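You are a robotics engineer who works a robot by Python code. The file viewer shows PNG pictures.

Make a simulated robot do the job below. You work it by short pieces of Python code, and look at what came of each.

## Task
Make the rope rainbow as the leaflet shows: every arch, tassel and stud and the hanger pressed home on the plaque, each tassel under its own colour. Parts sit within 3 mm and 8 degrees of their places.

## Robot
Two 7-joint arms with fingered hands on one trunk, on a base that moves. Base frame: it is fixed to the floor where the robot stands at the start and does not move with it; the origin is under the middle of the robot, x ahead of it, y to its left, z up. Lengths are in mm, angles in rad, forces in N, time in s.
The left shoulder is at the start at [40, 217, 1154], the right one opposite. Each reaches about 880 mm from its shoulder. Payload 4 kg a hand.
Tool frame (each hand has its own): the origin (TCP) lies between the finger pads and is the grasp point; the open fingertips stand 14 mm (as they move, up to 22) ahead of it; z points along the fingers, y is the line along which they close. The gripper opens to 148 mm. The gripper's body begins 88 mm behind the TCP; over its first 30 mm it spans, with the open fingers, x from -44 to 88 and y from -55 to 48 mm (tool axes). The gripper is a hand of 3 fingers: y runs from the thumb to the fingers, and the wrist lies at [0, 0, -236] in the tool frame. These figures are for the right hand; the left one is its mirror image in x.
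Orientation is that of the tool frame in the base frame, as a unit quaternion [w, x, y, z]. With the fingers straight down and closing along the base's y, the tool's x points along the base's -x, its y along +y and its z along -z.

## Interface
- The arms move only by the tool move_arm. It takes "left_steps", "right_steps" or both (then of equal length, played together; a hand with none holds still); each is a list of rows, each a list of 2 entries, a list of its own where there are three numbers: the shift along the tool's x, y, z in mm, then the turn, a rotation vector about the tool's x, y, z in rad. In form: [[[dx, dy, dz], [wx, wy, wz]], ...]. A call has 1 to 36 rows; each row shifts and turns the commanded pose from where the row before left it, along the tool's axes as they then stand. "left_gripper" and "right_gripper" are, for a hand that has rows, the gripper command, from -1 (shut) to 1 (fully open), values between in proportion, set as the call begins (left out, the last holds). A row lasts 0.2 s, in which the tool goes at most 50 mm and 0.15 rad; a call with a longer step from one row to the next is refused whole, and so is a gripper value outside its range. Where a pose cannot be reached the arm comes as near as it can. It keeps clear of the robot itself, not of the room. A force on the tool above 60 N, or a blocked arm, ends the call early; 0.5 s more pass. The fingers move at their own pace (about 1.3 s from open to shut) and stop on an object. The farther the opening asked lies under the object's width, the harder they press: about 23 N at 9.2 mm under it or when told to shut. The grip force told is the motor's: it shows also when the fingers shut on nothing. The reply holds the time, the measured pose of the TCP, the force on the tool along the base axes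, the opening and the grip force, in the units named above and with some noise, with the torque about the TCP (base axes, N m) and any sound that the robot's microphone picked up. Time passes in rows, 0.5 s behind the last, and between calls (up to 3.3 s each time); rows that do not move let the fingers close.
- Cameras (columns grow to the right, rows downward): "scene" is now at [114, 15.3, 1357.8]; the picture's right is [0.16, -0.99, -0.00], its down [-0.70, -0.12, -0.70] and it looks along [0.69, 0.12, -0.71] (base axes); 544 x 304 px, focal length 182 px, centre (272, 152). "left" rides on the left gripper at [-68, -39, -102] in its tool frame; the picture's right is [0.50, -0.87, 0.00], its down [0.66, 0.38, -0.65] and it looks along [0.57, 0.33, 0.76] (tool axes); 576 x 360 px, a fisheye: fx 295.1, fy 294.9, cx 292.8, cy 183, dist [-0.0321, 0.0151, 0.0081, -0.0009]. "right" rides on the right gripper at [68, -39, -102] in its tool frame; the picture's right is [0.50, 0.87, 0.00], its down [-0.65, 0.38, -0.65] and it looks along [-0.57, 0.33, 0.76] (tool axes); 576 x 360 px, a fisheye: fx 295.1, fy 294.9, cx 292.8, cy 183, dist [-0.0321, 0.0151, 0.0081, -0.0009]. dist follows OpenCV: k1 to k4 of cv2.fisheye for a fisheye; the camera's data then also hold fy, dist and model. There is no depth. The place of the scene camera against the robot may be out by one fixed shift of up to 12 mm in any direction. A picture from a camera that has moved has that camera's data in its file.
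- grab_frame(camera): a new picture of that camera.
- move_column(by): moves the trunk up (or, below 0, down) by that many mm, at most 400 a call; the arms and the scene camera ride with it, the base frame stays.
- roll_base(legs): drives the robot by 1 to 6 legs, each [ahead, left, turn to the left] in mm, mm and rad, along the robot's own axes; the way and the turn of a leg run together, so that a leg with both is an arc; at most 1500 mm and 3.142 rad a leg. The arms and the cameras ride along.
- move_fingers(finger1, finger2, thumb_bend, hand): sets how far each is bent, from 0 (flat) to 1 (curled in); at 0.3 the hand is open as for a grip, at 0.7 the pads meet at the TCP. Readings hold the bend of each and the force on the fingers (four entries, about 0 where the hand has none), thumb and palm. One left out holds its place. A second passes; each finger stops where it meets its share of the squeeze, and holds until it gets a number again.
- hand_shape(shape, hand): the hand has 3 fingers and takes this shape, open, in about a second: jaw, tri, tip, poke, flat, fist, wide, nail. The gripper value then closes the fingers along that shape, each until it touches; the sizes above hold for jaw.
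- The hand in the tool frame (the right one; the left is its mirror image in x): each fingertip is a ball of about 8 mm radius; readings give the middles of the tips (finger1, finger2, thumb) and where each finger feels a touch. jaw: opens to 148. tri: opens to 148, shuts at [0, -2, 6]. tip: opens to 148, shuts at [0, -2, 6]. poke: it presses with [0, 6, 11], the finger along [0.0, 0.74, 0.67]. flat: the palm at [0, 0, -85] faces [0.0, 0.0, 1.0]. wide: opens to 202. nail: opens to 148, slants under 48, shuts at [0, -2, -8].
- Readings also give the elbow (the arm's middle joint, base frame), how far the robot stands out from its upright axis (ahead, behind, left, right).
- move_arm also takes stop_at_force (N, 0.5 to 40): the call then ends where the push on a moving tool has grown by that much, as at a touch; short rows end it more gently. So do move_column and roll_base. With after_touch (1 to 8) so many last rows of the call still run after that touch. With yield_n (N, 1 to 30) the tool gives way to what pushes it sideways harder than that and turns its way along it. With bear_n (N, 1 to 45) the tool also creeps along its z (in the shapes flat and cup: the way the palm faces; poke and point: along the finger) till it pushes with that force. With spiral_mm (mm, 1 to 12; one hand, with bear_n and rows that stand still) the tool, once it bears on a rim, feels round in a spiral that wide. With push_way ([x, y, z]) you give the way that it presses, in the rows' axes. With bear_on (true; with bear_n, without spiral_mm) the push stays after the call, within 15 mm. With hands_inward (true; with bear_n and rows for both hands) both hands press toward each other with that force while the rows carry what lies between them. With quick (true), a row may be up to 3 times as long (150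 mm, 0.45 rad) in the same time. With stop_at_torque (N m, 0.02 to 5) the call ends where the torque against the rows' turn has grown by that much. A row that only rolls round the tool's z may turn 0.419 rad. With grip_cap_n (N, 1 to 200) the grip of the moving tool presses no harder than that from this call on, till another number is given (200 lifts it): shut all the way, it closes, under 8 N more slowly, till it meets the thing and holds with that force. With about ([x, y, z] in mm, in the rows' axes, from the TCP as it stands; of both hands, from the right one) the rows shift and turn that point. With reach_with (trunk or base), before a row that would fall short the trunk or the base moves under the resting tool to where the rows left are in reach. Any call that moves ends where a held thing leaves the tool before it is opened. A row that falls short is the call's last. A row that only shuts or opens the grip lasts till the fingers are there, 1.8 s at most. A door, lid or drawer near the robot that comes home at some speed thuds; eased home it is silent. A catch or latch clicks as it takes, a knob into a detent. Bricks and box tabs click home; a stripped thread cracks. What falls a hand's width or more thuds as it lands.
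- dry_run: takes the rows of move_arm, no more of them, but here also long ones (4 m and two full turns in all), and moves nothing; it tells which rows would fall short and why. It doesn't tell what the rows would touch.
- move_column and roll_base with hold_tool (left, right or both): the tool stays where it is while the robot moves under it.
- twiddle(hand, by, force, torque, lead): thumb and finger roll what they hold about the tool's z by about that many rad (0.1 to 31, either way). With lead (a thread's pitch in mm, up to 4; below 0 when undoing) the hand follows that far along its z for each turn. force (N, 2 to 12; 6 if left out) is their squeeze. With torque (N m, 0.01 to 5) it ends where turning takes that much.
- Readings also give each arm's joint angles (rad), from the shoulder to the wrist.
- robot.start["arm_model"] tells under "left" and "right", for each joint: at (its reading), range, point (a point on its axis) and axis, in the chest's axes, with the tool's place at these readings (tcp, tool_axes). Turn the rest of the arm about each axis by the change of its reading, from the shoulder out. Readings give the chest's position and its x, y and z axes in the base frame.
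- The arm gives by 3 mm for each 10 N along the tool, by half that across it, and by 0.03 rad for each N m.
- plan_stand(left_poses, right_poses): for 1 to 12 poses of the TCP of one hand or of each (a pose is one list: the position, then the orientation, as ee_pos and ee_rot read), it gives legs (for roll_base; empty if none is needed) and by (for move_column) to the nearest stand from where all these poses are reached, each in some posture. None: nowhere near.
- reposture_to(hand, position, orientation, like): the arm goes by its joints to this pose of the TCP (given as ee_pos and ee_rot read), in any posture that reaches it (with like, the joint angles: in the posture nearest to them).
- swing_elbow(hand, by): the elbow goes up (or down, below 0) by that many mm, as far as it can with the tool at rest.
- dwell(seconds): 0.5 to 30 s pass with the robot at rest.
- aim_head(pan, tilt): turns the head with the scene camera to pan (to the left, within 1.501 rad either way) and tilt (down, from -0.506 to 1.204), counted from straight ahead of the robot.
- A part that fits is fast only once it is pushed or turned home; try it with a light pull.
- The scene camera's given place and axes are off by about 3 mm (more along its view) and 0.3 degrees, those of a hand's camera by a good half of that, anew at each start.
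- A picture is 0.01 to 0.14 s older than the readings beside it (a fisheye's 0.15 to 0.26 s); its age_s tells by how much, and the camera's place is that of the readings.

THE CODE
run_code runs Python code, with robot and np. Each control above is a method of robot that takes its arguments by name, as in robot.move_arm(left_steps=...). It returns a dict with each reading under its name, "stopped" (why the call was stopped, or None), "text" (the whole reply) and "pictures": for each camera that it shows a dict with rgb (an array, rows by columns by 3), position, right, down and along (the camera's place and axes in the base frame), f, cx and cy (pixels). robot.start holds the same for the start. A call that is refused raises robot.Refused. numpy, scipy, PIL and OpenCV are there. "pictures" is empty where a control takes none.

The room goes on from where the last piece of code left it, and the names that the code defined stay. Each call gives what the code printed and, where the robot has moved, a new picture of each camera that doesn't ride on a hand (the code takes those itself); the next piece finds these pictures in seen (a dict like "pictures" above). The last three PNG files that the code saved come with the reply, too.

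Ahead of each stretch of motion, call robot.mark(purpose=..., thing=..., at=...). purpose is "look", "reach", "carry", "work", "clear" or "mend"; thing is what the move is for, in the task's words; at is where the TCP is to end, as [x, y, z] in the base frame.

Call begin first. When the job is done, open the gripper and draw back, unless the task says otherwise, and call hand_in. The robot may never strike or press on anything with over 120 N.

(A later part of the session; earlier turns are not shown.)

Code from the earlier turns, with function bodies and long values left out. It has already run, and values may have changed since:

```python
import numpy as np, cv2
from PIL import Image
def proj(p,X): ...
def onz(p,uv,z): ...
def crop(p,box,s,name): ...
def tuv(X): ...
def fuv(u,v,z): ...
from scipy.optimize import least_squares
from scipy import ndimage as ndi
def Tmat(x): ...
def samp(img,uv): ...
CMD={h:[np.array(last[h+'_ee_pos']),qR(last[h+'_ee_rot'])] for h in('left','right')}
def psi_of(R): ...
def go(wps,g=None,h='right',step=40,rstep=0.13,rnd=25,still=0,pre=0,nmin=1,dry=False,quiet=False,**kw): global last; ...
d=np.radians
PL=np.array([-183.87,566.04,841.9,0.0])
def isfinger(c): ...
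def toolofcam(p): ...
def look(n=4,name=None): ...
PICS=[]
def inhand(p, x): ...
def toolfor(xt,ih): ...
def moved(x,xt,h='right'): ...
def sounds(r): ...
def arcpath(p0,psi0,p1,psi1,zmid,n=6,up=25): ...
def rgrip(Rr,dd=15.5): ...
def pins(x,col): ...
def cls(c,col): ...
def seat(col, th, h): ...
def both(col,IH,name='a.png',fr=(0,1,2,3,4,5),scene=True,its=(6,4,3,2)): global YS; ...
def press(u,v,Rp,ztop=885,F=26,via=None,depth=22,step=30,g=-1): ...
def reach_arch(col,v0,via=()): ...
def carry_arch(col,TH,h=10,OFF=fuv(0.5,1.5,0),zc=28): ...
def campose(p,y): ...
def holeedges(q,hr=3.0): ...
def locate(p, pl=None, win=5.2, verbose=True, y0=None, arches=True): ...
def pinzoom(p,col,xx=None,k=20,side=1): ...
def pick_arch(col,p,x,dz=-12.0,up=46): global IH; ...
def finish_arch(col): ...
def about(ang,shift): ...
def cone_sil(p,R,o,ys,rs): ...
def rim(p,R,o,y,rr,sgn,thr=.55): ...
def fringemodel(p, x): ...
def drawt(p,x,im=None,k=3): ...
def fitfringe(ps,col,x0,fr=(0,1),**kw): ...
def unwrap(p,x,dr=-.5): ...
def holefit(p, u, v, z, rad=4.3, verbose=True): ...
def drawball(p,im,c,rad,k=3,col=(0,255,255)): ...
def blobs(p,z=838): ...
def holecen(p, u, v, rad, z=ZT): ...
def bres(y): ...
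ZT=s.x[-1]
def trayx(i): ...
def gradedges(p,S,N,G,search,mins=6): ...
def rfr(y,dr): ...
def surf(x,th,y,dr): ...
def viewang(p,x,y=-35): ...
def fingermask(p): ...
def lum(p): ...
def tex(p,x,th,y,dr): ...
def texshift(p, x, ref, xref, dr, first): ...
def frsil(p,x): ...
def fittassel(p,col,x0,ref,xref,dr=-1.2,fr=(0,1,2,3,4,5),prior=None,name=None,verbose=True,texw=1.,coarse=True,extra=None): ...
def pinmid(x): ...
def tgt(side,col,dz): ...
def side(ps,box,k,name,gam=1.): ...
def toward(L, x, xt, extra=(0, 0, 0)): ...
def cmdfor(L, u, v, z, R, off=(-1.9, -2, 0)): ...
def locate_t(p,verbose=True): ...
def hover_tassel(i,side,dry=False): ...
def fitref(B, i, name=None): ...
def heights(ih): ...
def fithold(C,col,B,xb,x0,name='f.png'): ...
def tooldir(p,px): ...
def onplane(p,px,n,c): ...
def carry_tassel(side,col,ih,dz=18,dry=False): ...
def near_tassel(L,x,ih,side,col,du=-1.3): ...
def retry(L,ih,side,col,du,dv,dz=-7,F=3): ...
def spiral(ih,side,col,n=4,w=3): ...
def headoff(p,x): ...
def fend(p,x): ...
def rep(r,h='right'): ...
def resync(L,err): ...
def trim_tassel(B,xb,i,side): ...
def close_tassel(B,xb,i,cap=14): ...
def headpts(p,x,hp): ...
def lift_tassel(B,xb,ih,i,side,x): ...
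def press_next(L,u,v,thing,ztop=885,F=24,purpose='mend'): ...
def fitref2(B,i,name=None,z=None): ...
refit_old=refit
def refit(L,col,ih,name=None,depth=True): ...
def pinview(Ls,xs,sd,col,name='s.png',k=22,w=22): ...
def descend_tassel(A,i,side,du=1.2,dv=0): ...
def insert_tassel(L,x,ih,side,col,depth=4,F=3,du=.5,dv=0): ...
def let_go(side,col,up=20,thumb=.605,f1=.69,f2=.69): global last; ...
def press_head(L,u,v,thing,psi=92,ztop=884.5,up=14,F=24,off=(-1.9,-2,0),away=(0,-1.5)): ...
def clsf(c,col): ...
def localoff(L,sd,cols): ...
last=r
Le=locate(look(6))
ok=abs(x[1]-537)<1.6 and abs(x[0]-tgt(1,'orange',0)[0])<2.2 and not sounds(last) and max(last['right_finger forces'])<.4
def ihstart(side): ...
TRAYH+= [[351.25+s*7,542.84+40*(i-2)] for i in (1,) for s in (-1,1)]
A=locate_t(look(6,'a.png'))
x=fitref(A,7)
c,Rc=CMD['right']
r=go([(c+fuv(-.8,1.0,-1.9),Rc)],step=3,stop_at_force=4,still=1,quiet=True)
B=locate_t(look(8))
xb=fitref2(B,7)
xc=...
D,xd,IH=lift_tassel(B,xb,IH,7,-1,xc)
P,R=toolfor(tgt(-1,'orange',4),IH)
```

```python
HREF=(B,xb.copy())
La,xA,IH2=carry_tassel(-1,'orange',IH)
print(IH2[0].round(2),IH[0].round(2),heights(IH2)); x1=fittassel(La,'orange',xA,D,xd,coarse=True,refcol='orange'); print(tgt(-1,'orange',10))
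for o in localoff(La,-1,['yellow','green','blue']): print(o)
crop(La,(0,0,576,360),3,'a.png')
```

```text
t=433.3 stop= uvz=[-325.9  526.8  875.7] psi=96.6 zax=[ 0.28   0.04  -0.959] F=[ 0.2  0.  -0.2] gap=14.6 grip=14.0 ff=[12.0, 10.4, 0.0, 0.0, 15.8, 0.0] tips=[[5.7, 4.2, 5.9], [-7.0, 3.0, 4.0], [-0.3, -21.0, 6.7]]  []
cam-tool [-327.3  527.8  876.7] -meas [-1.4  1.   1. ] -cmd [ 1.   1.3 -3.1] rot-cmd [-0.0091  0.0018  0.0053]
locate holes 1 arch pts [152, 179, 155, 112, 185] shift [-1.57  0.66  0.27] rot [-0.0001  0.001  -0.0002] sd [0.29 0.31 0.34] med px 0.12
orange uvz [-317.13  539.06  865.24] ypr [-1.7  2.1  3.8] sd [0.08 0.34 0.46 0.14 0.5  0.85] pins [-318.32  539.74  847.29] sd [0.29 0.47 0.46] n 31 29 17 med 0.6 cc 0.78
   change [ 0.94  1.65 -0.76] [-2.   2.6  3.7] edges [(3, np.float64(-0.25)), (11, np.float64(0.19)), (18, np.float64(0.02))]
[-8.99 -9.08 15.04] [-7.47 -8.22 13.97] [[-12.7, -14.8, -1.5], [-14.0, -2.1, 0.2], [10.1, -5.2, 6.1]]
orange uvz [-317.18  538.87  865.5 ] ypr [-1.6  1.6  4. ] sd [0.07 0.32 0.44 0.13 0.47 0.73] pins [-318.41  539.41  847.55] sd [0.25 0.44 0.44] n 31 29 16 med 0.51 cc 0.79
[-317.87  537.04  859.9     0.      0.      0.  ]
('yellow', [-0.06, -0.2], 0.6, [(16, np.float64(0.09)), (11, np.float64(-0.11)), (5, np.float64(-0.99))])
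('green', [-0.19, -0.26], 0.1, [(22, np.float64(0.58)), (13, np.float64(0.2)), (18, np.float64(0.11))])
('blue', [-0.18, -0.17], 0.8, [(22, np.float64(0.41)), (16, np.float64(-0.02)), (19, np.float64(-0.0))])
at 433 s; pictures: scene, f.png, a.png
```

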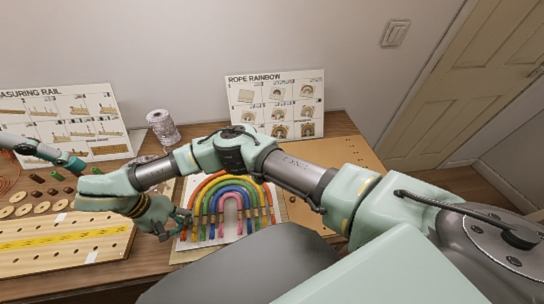

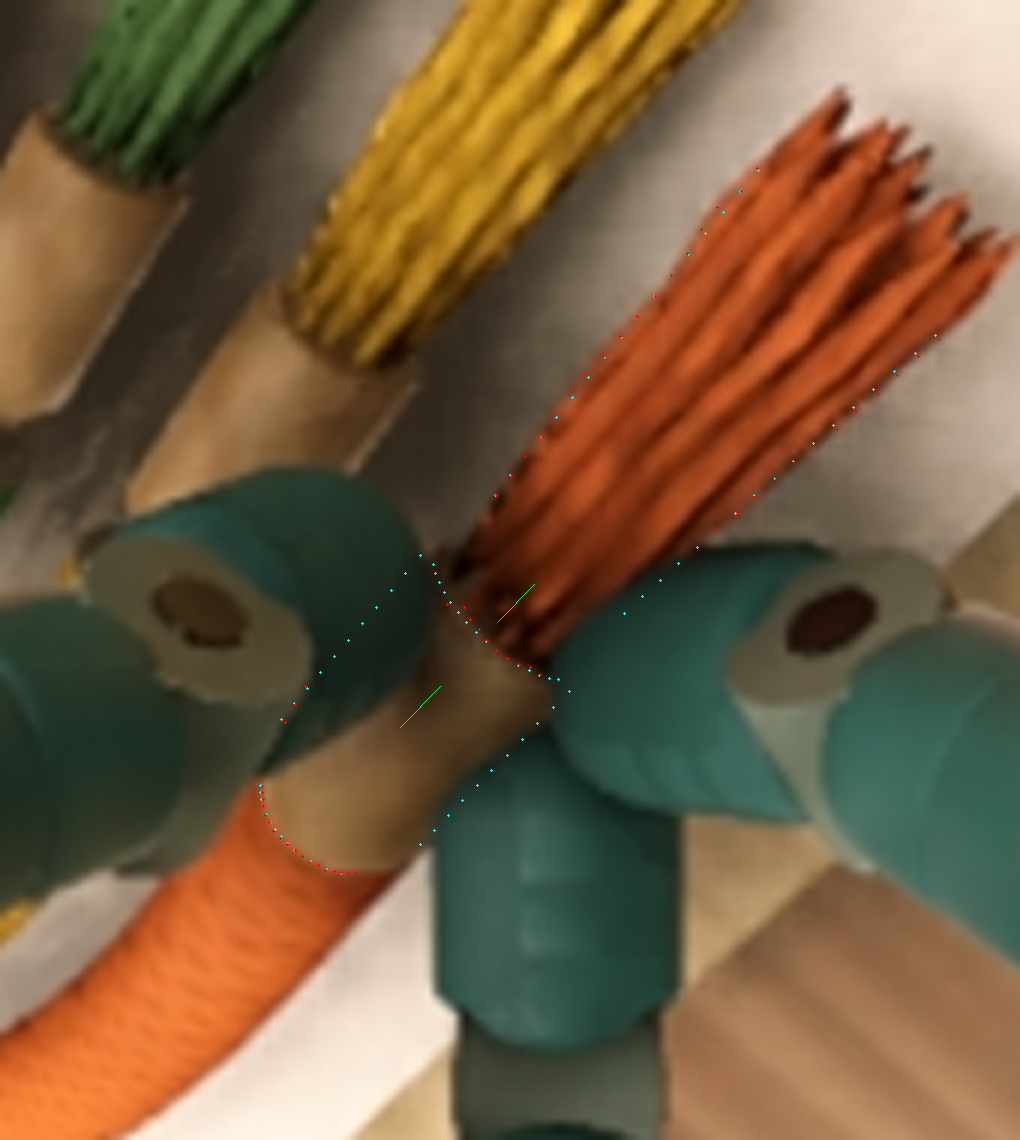

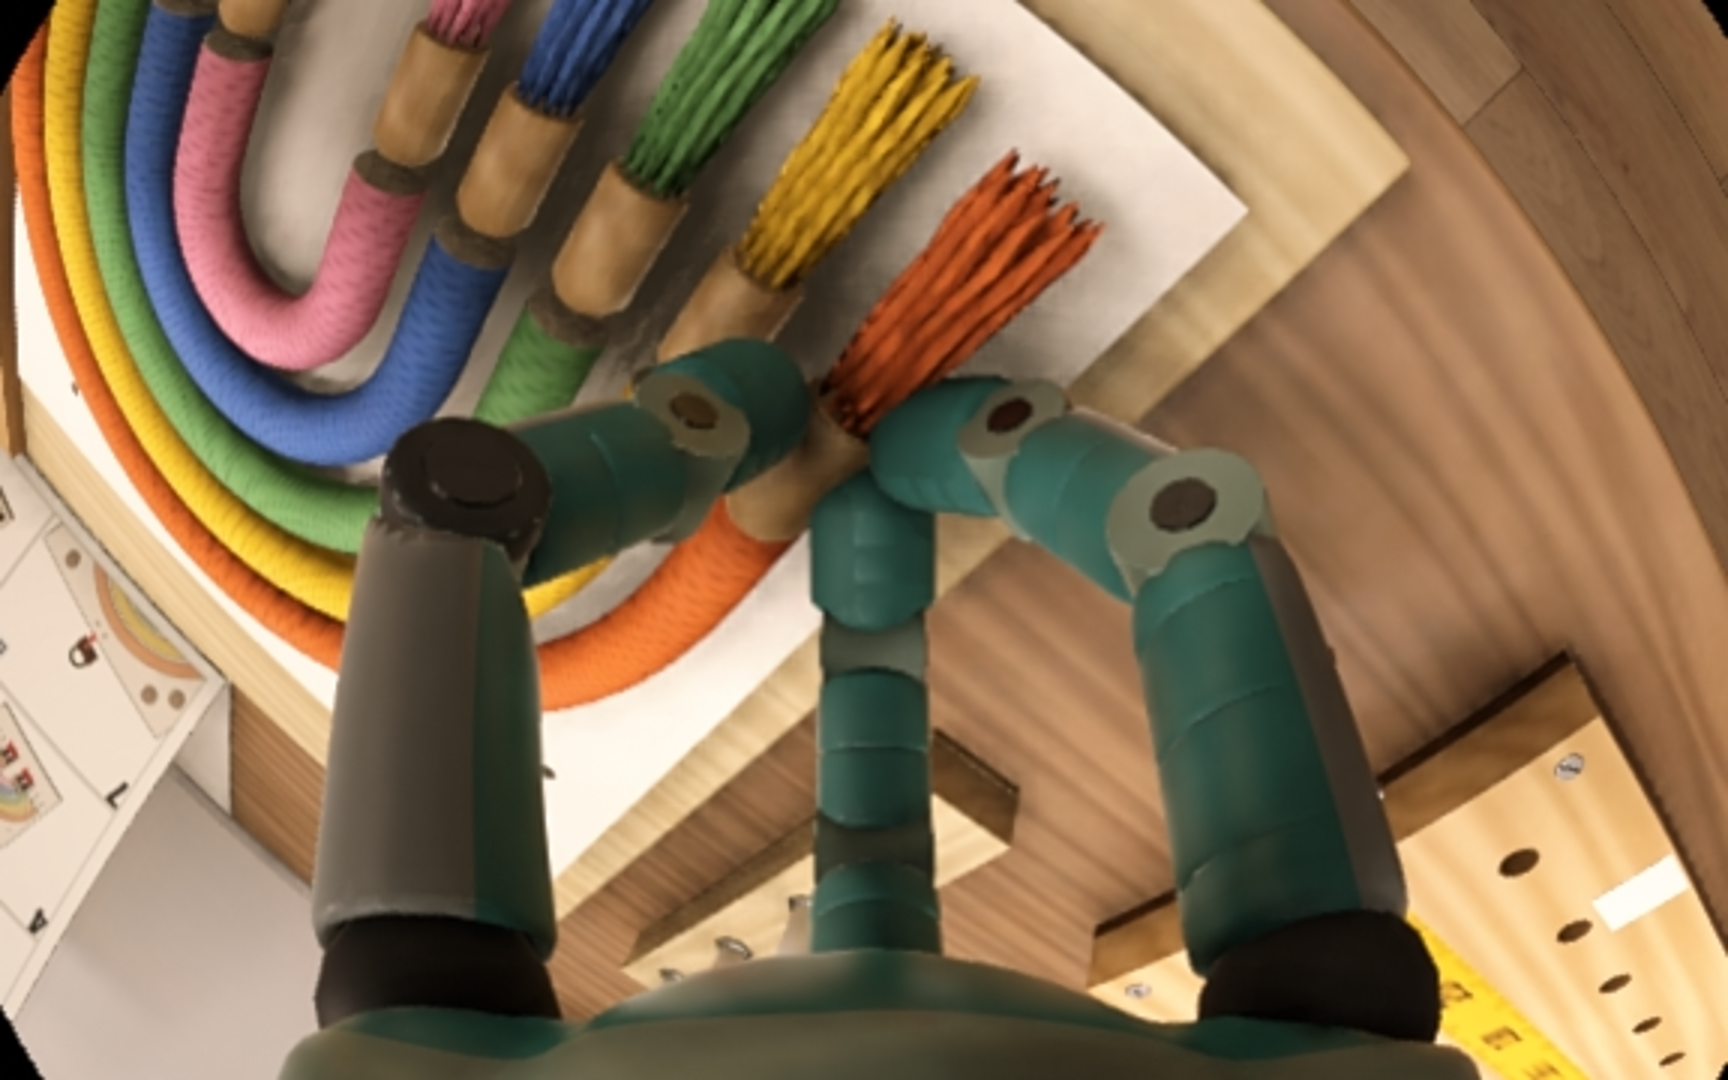

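```python
xA=(xA+x1)/2; HREF=(La,xA.copy()); IH2=inhand(La,xA)
Lb,xB,IH2=near_tassel(La,xA,IH2,-1,'orange',du=-.6)
for o in localoff(Lb,-1,['yellow','green','blue']): print(o)
```

```text
t=434.5 stop= uvz=[-326.7  527.1  874.4] psi=98.7 zax=[ 0.347  0.019 -0.938] F=[ 0.2 -0.6  0. ] gap=14.6 grip=14.0 ff=[12.0, 10.4, 0.0, 0.0, 15.7, 0.0] tips=[[5.7, 4.2, 5.9], [-7.0, 3.0, 4.0], [-0.3, -21.0, 6.7]]  []
cam-tool [-326.8  526.9  873.3] -meas [-0.1 -0.2 -1.1] -cmd [ 3.3  2.2 -3.1] rot-cmd [-0.0078 -0.001  -0.0039]
locate holes 0 arch pts [154, 172, 155, 96, 187] shift [-2.39 -0.13  1.38] rot [0.0007 0.0024 0.0004] sd [0.32 0.37 0.38] med px None
orange uvz [-317.05  537.23  863.62] ypr [-0.5  0.3 -0. ] sd [0.06 0.16 0.24 0.1  0.35 0.62] pins [-317.05  537.33  845.62] sd [0.22 0.26 0.24] n 29 29 17 med 0.26 cc 0.92
   change [ 0.05  0.04 -0.03] [-0.1  0.2  0.1] edges [(1, np.float64(0.24)), (11, np.float64(0.04)), (19, np.float64(-0.01))]
  off [0.82 0.29 3.72]
('yellow', [-0.11, -0.09], 0.4, [(15, np.float64(0.15)), (15, np.float64(0.07)), (3, np.float64(1.13))])
('green', [-0.27, -0.12], -0.0, [(22, np.float64(0.54)), (15, np.float64(0.06)), (19, np.float64(0.01))])
('blue', [-0.25, -0.06], 0.7, [(22, np.float64(0.36)), (16, np.float64(0.05)), (19, np.float64(0.02))])
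at 434 s; pictures: scene
```

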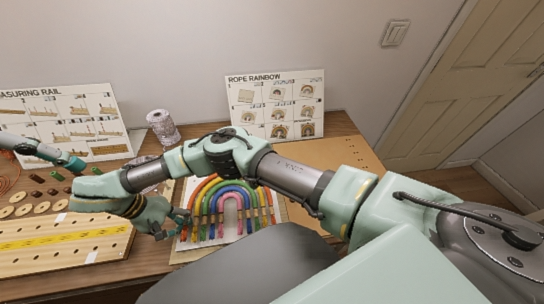

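```python
Lc,xC,IH2=insert_tassel(Lb,xB,IH2,-1,'orange',depth=4.4,du=-.6,dv=-.6); print(heights(IH2))
for o in localoff(Lc,-1,['green','blue']): print(o)
```

```text
t=436.4 stop= uvz=[-328.4  524.5  867.1] psi=99.0 zax=[ 0.347  0.02  -0.938] F=[-0.9  0.1  0.5] gap=14.6 grip=13.8 ff=[12.2, 10.5, 0.1, 0.0, 15.6, 0.0] tips=[[5.7, 4.2, 5.9], [-7.0, 3.0, 4.0], [-0.3, -21.0, 6.7]]  []
cam-tool [-328.7  526.2  867.3] -meas [-0.3  1.7  0.2] -cmd [ 2.8  2.3 -1.1] rot-cmd [-0.0007  0.0004 -0.0038]
locate holes 0 arch pts [155, 174, 161, 97, 188] shift [-2.25 -0.34  0.06] rot [-0.0008  0.0005 -0.0009] sd [0.3  0.34 0.37] med px None
orange uvz [-318.46  536.38  856.08] ypr [-0.3  0.8  0.5] sd [0.07 0.21 0.32 0.11 0.44 0.66] pins [-318.61  536.64  838.09] sd [0.24 0.34 0.32] n 30 28 18 med 0.49 cc 0.9
   change [ 0.1   0.15 -0.11] [-0.2  0.5  0.5] edges [(2, np.float64(-0.12)), (10, np.float64(0.43)), (19, np.float64(0.06))]
  off [-0.74 -0.4  -3.81]
[[-12.7, -15.0, -1.5], [-14.2, -2.3, 0.1], [10.0, -5.2, 6.3]]
('green', [-0.27, -0.05], 0.3, [(22, np.float64(0.42)), (16, np.float64(0.15)), (19, np.float64(0.13))])
('blue', [-0.25, 0.04], 1.2, [(22, np.float64(0.44)), (14, np.float64(-0.03)), (19, np.float64(-0.08))])
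at 436 s; pictures: scene, f.png
```

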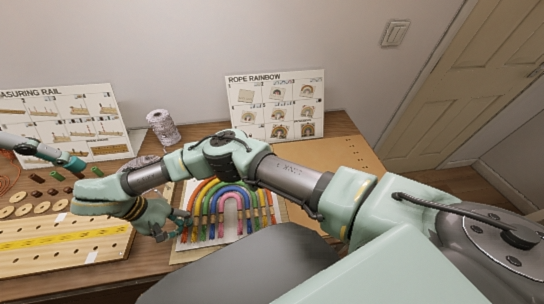

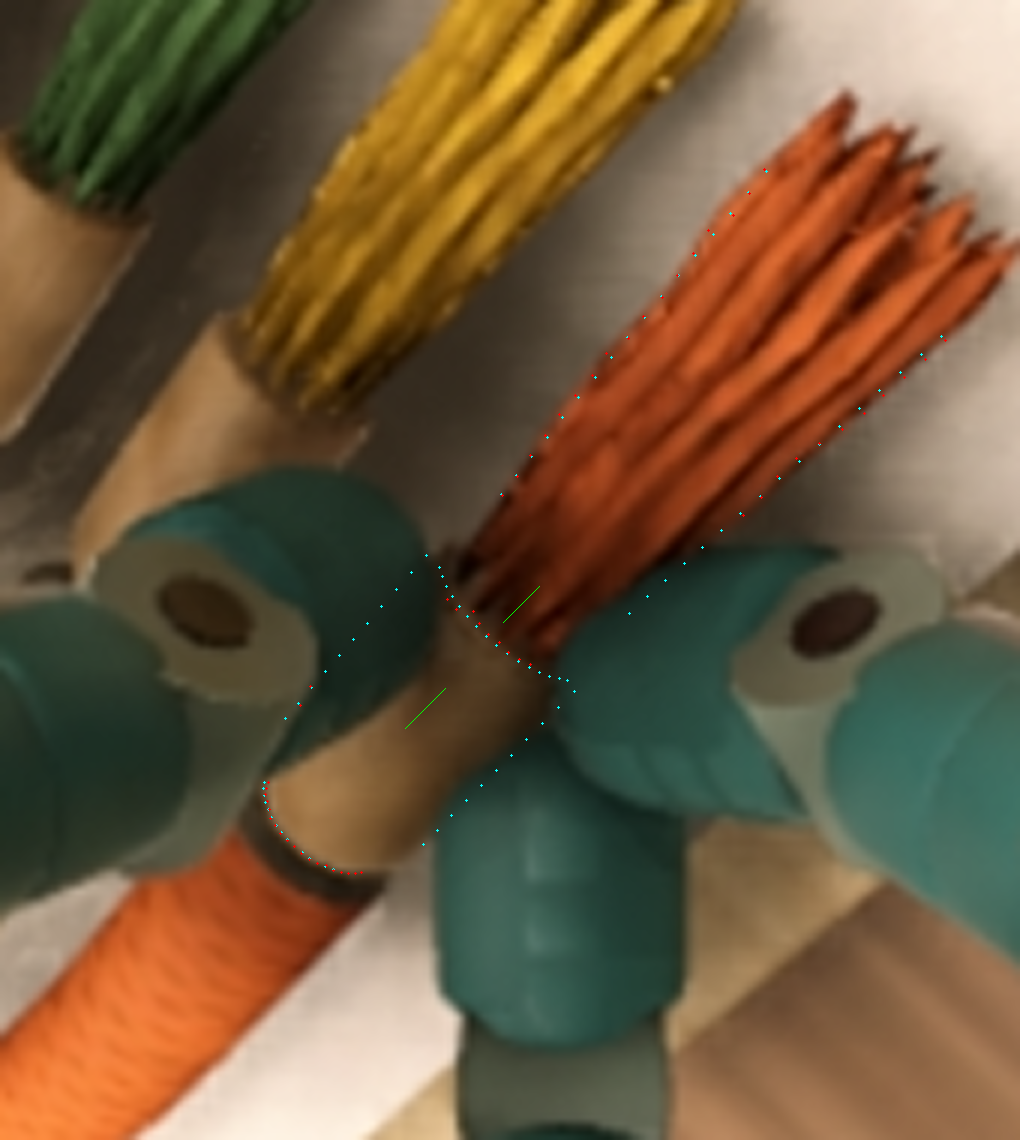

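```python
let_go(-1,'orange',thumb=.607,f1=.68,f2=.688)
Le=locate(look(6)); x=refit_old(Le,'orange',inhand(Le,tgt(-1,'orange',1.0)),'f.png',depth=False); print(last['right_touch'])
ok=abs(x[1]-537)<1.8 and abs(x[0]-tgt(-1,'orange',0)[0])<2.2 and not sounds(last) and max(last['right_finger forces'])<.4
if ok: r=press_head(Le,PL[0]-134+.1,PL[1]-29,'orange tassel',psi=95,up=16,away=(0,-.5))
```

```text
t=437.4 stop= uvz=[-330.1  524.   866.1] psi=99.0 zax=[ 0.347  0.02  -0.938] F=[-0.3  0.2  0.5] gap=19.6 grip=0.0 ff=[0.0, 0.1, 0.1, 0.1, 0.0, 0.0] tips=[[9.8, 6.5, 6.4], [-9.7, 5.7, 5.3], [-0.4, -26.6, 6.2]]  []
cam-tool [-328.8  524.9  866.7] -meas [1.3 0.9 0.6] -cmd [ 2.6  1.1 -1.7] rot-cmd [-0.0015 -0.     -0.0049]
locate holes 0 arch pts [152, 161, 134, 95, 209] shift [-1.94  1.33 -0.09] rot [-0.0007  0.0012 -0.0006] sd [0.29 0.33 0.37] med px None
orange uvz [-317.37  536.04  850.9 ] ypr [0.4 0.  0. ] change [ 0.5 -1.   0. ] 0.38 edges [(14, np.float64(0.69)), (13, np.float64(0.26)), (19, np.float64(0.18))]
Traceback (most recent call last):
  File "code206", line 2, in <module>
    Le=locate(look(6)); x=refit_old(Le,'orange',inhand(Le,tgt(-1,'orange',1.0)),'f.png',depth=False); print(last['right_touch'])
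                                                                                                            ~~~~^^^^^^^^^^^^^^^
KeyError: 'right_touch'
at 437 s; pictures: scene, f.png
```

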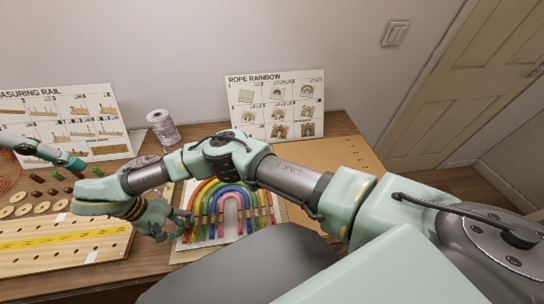

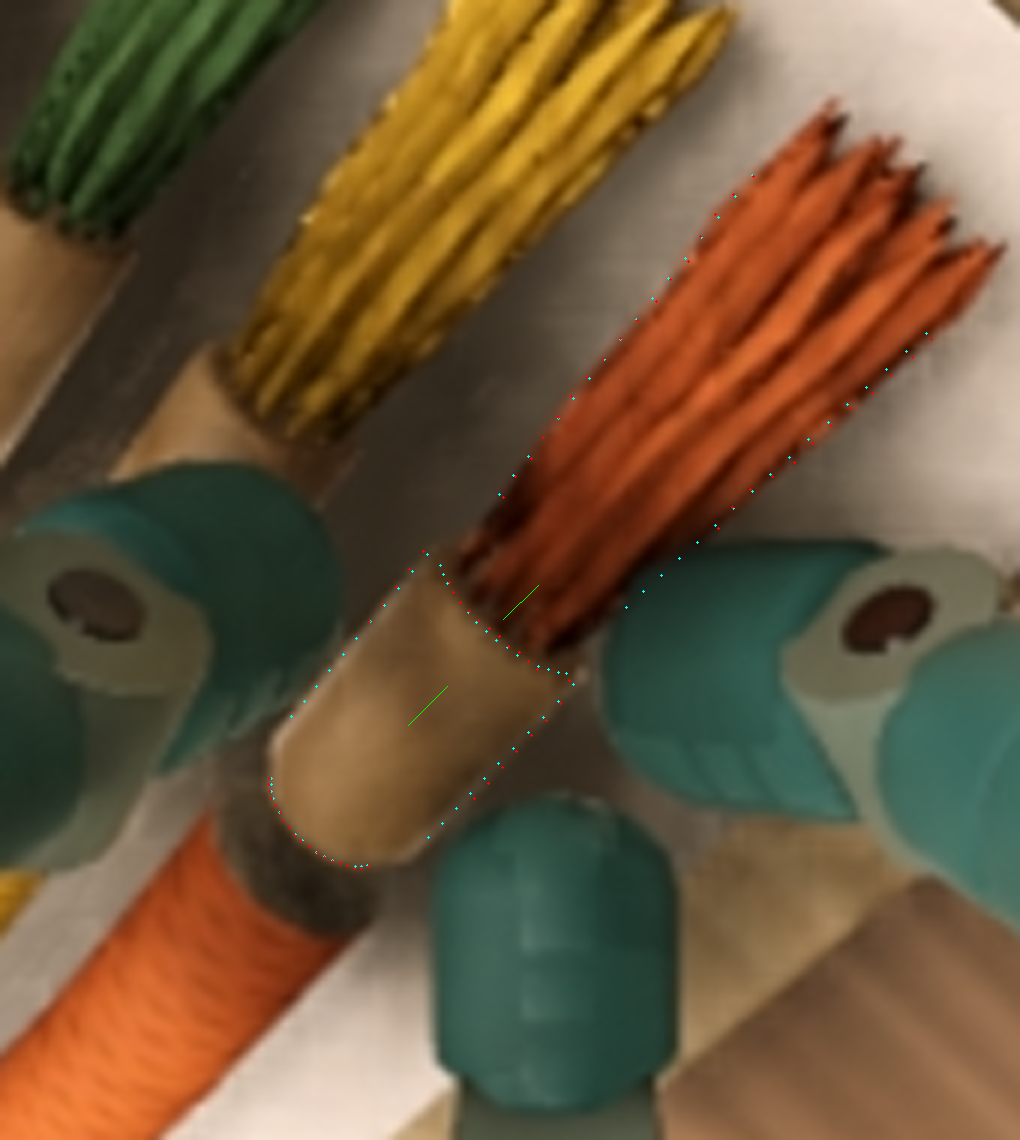

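```python
r=press_head(Le,PL[0]-134+.1,PL[1]-29,'orange tassel',psi=95,up=16,away=(0,-.5))
Lf=locate(look(6,'a.png'))
```

```text
pressed at [-320.2  533.8  876.1] F [ 1.  -0.2  1.1] True [] ['heard: snap'] t 441.3
cam-tool [-320.3  536.4  877.3] -meas [-0.1  2.6  1.2] -cmd [-0.1  2.6  1.2] rot-cmd [-0.0019  0.0025 -0.0001]
locate holes 0 arch pts [145, 156, 143, 85, 109] shift [ 1.05 -0.87 -0.34] rot [0.0011 0.0015 0.    ] sd [0.27 0.36 0.32] med px None
at 441 s; pictures: scene, a.png
```

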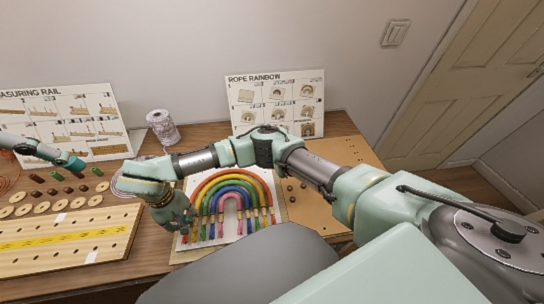

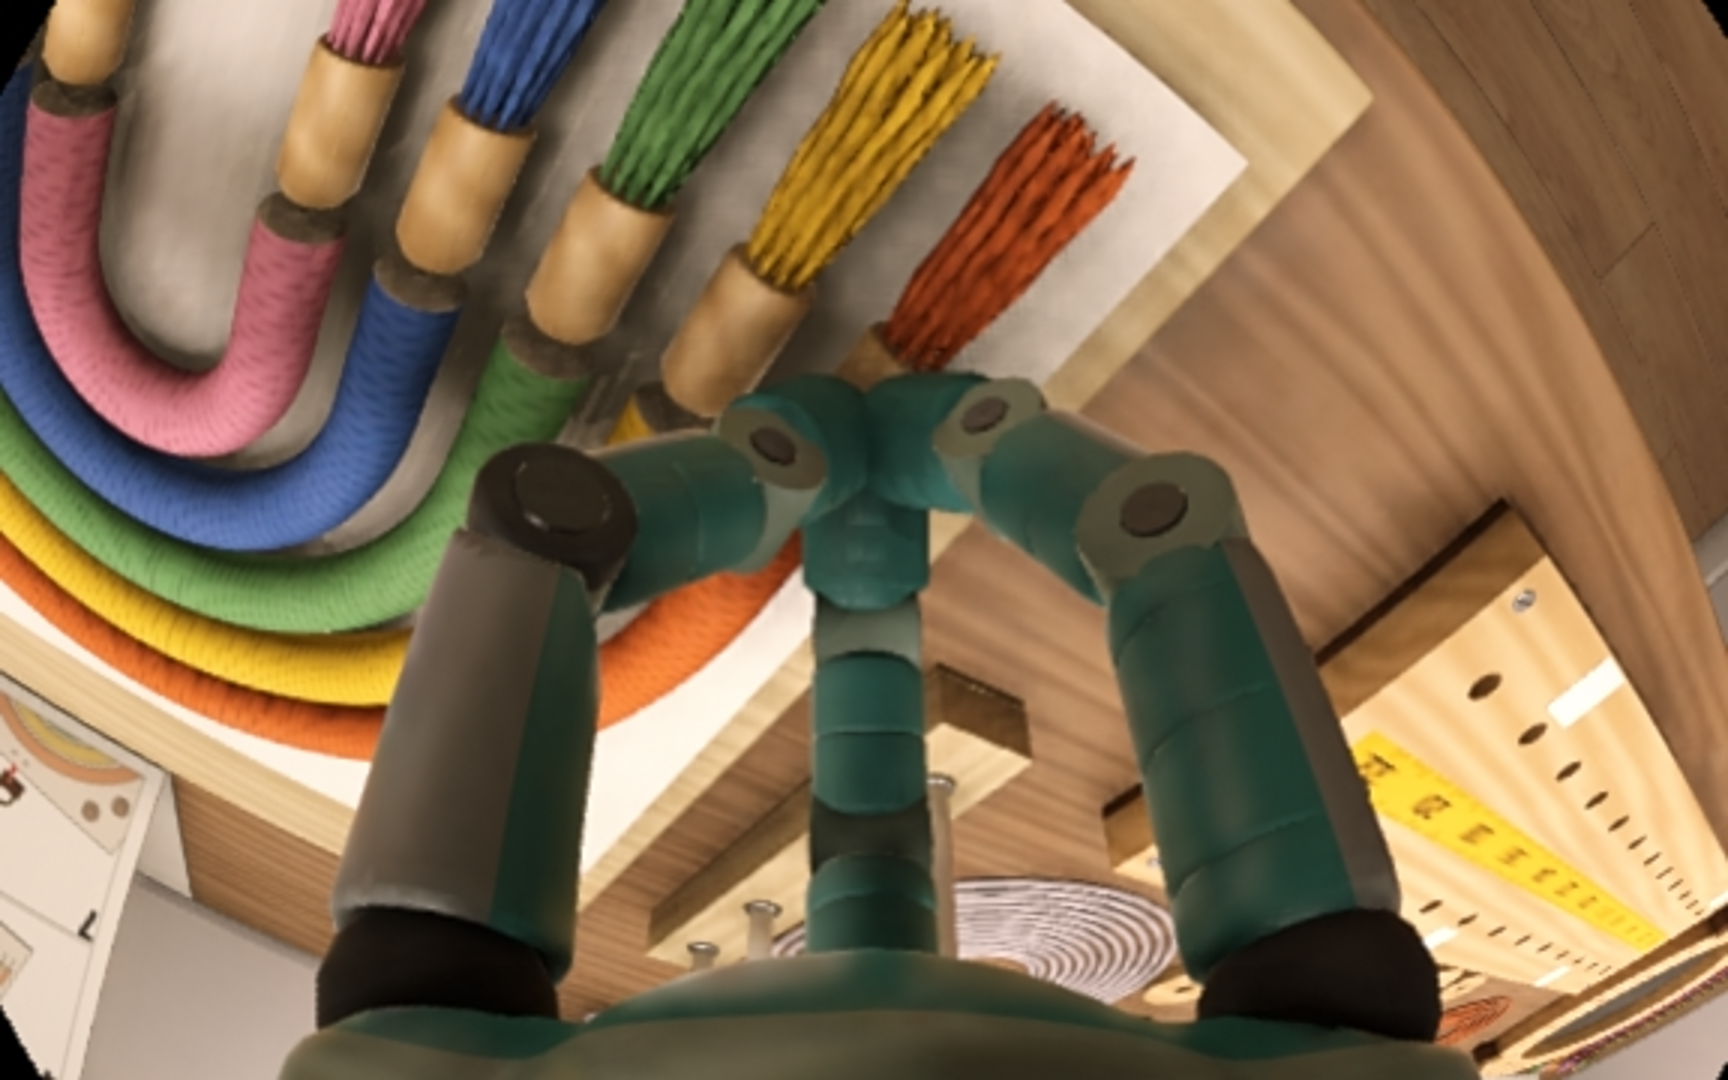

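```python
print(len(PICS))
STUD=[(31,610),(31,566),(83,612),(299,568)]
cand=[]
for k,p in enumerate(PICS):
    for j,s in enumerate(STUD):
        X=fuv(s[0],s[1],848); dist=np.linalg.norm(X-p['position']); uv=proj(p,X[None])[0]
        if dist<260 and 20<uv[0]<556 and 20<uv[1]<340 and (X-p['position'])@p['along']>0:
            c=samp(p['rgb'].astype(float),uv[None])[0]
            if c[0]>c[1]*1.3 and c[0]<150: cand.append((j,k,round(dist),uv.round().astype(int).tolist(),tuv(p['position']).round().astype(int).tolist()))
for j in range(4):
    cc=sorted([c for c in cand if c[0]==j],key=lambda c:c[2]); print(j,len(cc)); 
    for c in cc[:40:3]: print('  ',c)
```

```text
172
0 16
   (0, 161, 183, [84, 194], [19, 463, 957])
   (0, 141, 191, [57, 198], [-15, 460, 957])
   (0, 158, 195, [98, 174], [12, 462, 974])
   (0, 119, 206, [32, 165], [-40, 464, 975])
   (0, 41, 233, [270, 256], [-143, 530, 981])
   (0, 33, 255, [257, 273], [-171, 528, 980])
1 17
   (1, 161, 150, [94, 139], [19, 463, 957])
   (1, 142, 159, [50, 143], [-15, 460, 956])
   (1, 158, 165, [110, 120], [12, 462, 974])
   (1, 104, 201, [30, 50], [-88, 472, 979])
   (1, 41, 222, [217, 237], [-143, 530, 981])
   (1, 2, 256, [552, 204], [232, 678, 960])
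2 7
   (2, 13, 186, [466, 80], [92, 499, 996])
   (2, 0, 201, [499, 173], [230, 679, 968])
   (2, 52, 257, [261, 274], [-120, 528, 981])
3 35
   (3, 70, 151, [181, 162], [400, 563, 960])
   (3, 59, 168, [186, 196], [423, 572, 962])
   (3, 69, 171, [205, 195], [421, 582, 966])
   (3, 72, 176, [205, 182], [420, 580, 975])
   (3, 71, 178, [184, 176], [422, 566, 976])
   (3, 97, 180, [253, 228], [429, 625, 960])
   (3, 74, 188, [196, 184], [431, 576, 981])
   (3, 115, 194, [77, 146], [430, 513, 980])
   (3, 136, 198, [312, 237], [426, 675, 956])
   (3, 127, 207, [360, 278], [427, 679, 967])
   (3, 84, 230, [401, 300], [427, 716, 968])
   (3, 83, 244, [392, 277], [433, 716, 989])
at 441 s; pictures: none, as the robot has not moved
```

```python
SV=[(3,70),(3,115),(3,97),(3,136),(3,59),(3,127),(1,161),(1,158),(0,161),(0,158),(2,13),(2,0)]
def tile(ims,n): 
    ims=ims+[np.zeros_like(ims[0])]*(-len(ims)%n); return np.vstack([np.hstack(ims[i:i+n]) for i in range(0,len(ims),n)])
def cropc(p,c,w,k):
    im=np.pad(p['rgb'],((w,w),(w,w),(0,0))); x0,y0=np.array(c,int)-w
    return cv2.resize(im[y0+w:y0+3*w,x0+w:x0+3*w],None,fx=k,fy=k,interpolation=cv2.INTER_CUBIC),(lambda q:tuple(((np.array(q)-[x0,y0]+.5)*k).astype(int)))
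ims=[cropc(PICS[k],proj(PICS[k],fuv(*STUD[j],848))[0],30,8)[0] for j,k in SV]
Image.fromarray(tile(ims,4)).save('s.png')
# leaflet steps 6 and 7
crop(PICS[-1],(0,200,80,320),9,'t.png')
```

```text
at 441 s; pictures: s.png, t.png
```

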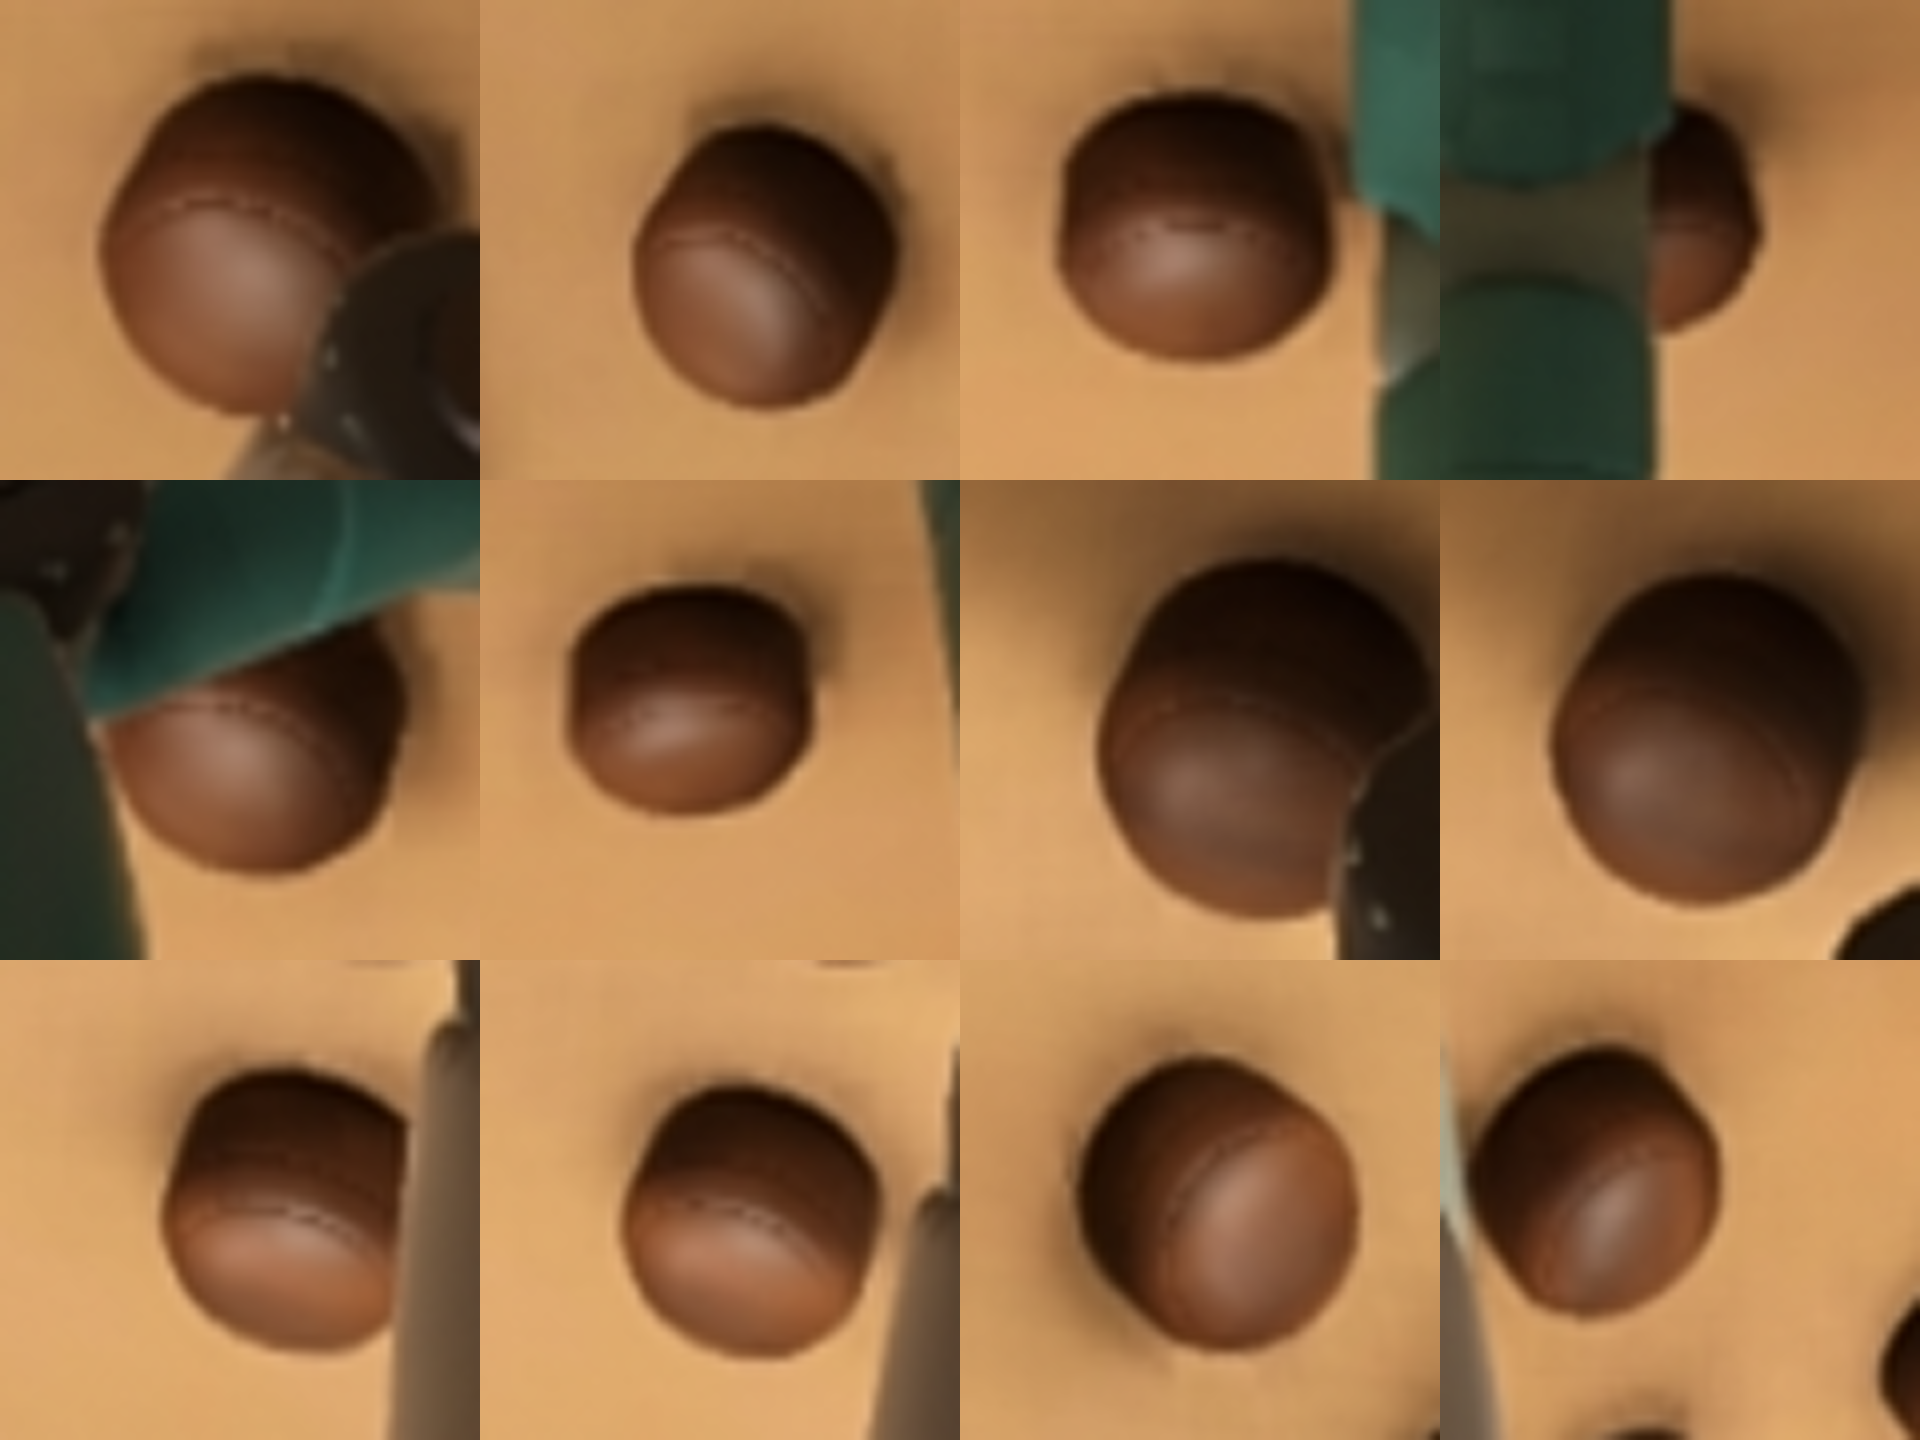

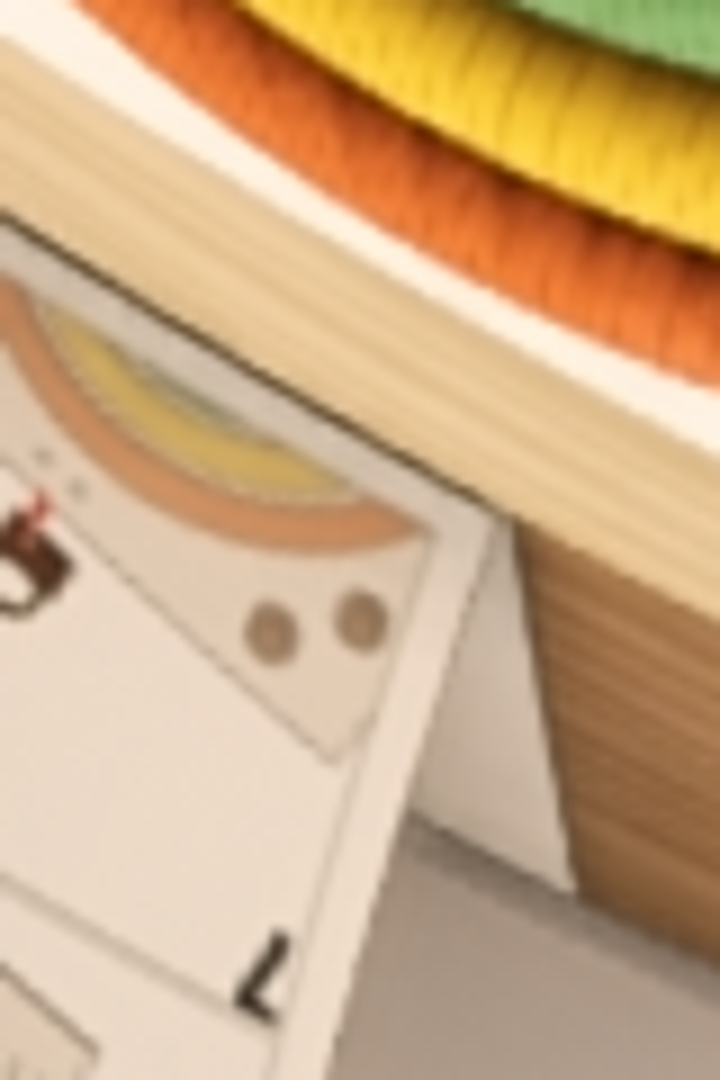

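```python
from scipy.spatial import ConvexHull
TH=np.linspace(0,2*np.pi,72,endpoint=False)
def studcloud(x,pr):
    # x: u,v,z (centre of the underside), yaw, pitch, roll ; pr: R,h1,r2,h2,h4
    R,o=Tmat(x); Rr,h1,r2,h2,h4=pr
    rings=[(Rr,0),(Rr,h1),(r2,h2)]+[(r2*f,h2+(h4-h2)*(1-f*f)) for f in (.8,.55,.3)]
    P=np.concatenate([np.c_[r*np.cos(TH),r*np.sin(TH),np.full(72,z)] for r,z in rings]+[[[0,0,h4]]])
    return o+P@R.T
def hullpts(q,n=64):
    h=q[ConvexHull(q).vertices]; h=np.r_[h,h[:1]]; s=np.r_[0,np.cumsum(np.linalg.norm(np.diff(h,axis=0),axis=1))]; t=np.linspace(0,s[-1],n,endpoint=False)
    f=lambda t:np.c_[np.interp(t%s[-1],s,h[:,0]),np.interp(t%s[-1],s,h[:,1])]; S=f(t); T=f(t+.8)-f(t-.8); N=np.c_[T[:,1],-T[:,0]]; N/=np.linalg.norm(N,axis=1)[:,None]
    return S,N
def isbrown(c): c=np.array(c,float)+2; return (c[...,0]>1.22*c[...,1])
def studedges(p,x,pr,srch,mins=7,n=64):
    S,N=hullpts(proj(p,studcloud(x,pr)),n); img=p['rgb'].astype(float); ts=np.arange(-srch-3,srch+3.01,.25); out=[]
    for s,nn in zip(S,N):
        if not(6<s[0]<569 and 6<s[1]<353): continue
        prf=samp(img,s+ts[:,None]*nn); dg=ndi.gaussian_filter1d(prf,1.5,axis=0,order=1)*4; g=np.linalg.norm(dg,axis=1)
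        k=12+g[12:-12].argmax()
        if k in(12,len(ts)-13) or g[k]<mins or dg[k].sum()<0: continue
        ci,co=prf[k-9],prf[k+9]
        if isfinger(co) or isfinger(ci) or isfinger(prf[k+12]) or not isbrown(prf[k-12]) or co.mean()<45: continue
        w=np.clip(g[k-5:k+6]-.4*g[k],0,None); out.append((s+(ts[k-5:k+6]@w/w.sum())*nn,nn))
    return (np.array([o[0] for o in out]).reshape(-1,2),np.array([o[1] for o in out]).reshape(-1,2))
def supres(p,cloud,E): return (proj(p,cloud)@E[1].T).max(0)-(E[0]*E[1]).sum(1)
SV=[(3,70),(3,115),(3,97),(3,127),(3,59),(3,84),(1,161),(1,158),(1,142),(0,161),(0,158),(0,141),(2,13),(2,0)]
LP={}
for j,k in SV:
    if k not in LP:
        q=tuv(toolofcam(PICS[k])[0]); LP[k]=locate_t(PICS[k],verbose=False) if q[0]>100 else locate(PICS[k],verbose=False)
# coarse start from the dark blob
def blob(p,X,w=30):
    c=proj(p,X[None])[0]; x0,y0=(c-w).astype(int).clip(0); im=p['rgb'][y0:y0+2*w,x0:x0+2*w].astype(float); m=isbrown(im)&(im[...,1]<105)
    lab,n=ndi.label(ndi.binary_opening(m,iterations=2)); l=lab[int(c[1])-y0,int(c[0])-x0]; return np.array(ndi.center_of_mass(lab==l))[::-1]+[x0,y0]
for j,k in SV: print(j,k,tuv(onz(LP[k],blob(LP[k],fuv(*STUD[j],847)),847)[0]).round(1))
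```

```text
no tray holes
3 70 [299.7 564.9 847. ]
3 115 [301.3 565.2 847. ]
3 97 [302.5 569.7 847. ]
3 127 [301.7 571.4 847. ]
3 59 [298.  564.9 847. ]
3 84 [298.6 572.4 847. ]
1 161 [ 29.1 562.4 847. ]
1 158 [ 30.4 560.7 847. ]
1 142 [ 28.2 561.  847. ]
0 161 [ 29.3 610.2 847. ]
0 158 [ 28.2 610.5 847. ]
0 141 [ 27.4 610.2 847. ]
2 13 [ 79.2 611.9 847. ]
2 0 [ 90.8 620.7 847. ]
at 441 s; pictures: none, as the robot has not moved
```

```python
SV=[(3,70),(3,115),(3,97),(3,127),(3,59),(3,84),(1,161),(1,158),(1,142),(0,161),(0,158),(0,141),(2,13)]
SP=np.array([[29.,611],[29.5,563],[80,612],[299,568.]]); pr=np.array([10,12,8.5,14.5,16.])
for it,srch in enumerate((7,5,3,2,1.5,1.5)):
    Es=[studedges(LP[k],[*SP[j],ZT,0,0,0],pr,srch) for j,k in SV]
    def res(y):
        sp=y[:8].reshape(4,2); out=[supres(LP[k],studcloud([*(sp[j]+y[13+2*n:15+2*n]),ZT,0,0,0],y[8:13]),E)/.3 for n,((j,k),E) in enumerate(zip(SV,Es)) if len(E[0])]
        return np.concatenate(out+[y[13:]/np.repeat([.2 if j==3 else .6 for j,k in SV],2),(y[8:13]-[10,12,8.5,14.5,16])/2])
    s=least_squares(res,np.r_[SP.ravel(),pr,np.zeros(2*len(SV))],loss='cauchy',f_scale=3 if it<2 else 1.5); SP=s.x[:8].reshape(4,2); pr=s.x[8:13]
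print(SP.round(2),pr.round(2),np.sqrt(np.diag(np.linalg.inv(s.jac.T@s.jac)))[8:13].round(2),s.x[13:].reshape(-1,2).round(2).tolist(),np.median(abs(s.fun))*.3)
ims=[]
for n,((j,k),E) in enumerate(zip(SV,Es)):
    x=[*(SP[j]+s.x[13+2*n:15+2*n]),ZT,0,0,0]; im,f=cropc(LP[k],proj(LP[k],fuv(*SP[j],846))[0],28,8)
    for q in hullpts(proj(LP[k],studcloud(x,pr)))[0]: cv2.circle(im,f(q),1,(0,255,255),-1)
    for q in proj(LP[k],studcloud(x,pr)[144:216:2]): cv2.circle(im,f(q),1,(0,255,0),-1)
    for q in E[0]: cv2.circle(im,f(q),1,(255,0,0),-1)
    ims.append(im)
Image.fromarray(tile(ims[:12],4)).save('s.png')
```

```text
[[ 28.82 616.07]
 [ 28.85 570.93]
 [ 78.52 615.53]
 [294.86 567.82]] [10.51  9.8  11.02  7.9  16.43] [0.04 0.09 0.02 0.21 0.12] [[0.07, 0.04], [0.1, 0.16], [0.03, -0.06], [0.02, -0.12], [-0.05, 0.04], [-0.27, -1.62], [-0.14, 0.1], [-0.0, -0.12], [0.14, 0.01], [-0.11, -0.01], [0.0, -0.01], [0.11, 0.02], [0.0, 0.0]] 0.1292519956101188
at 441 s; pictures: s.png
```

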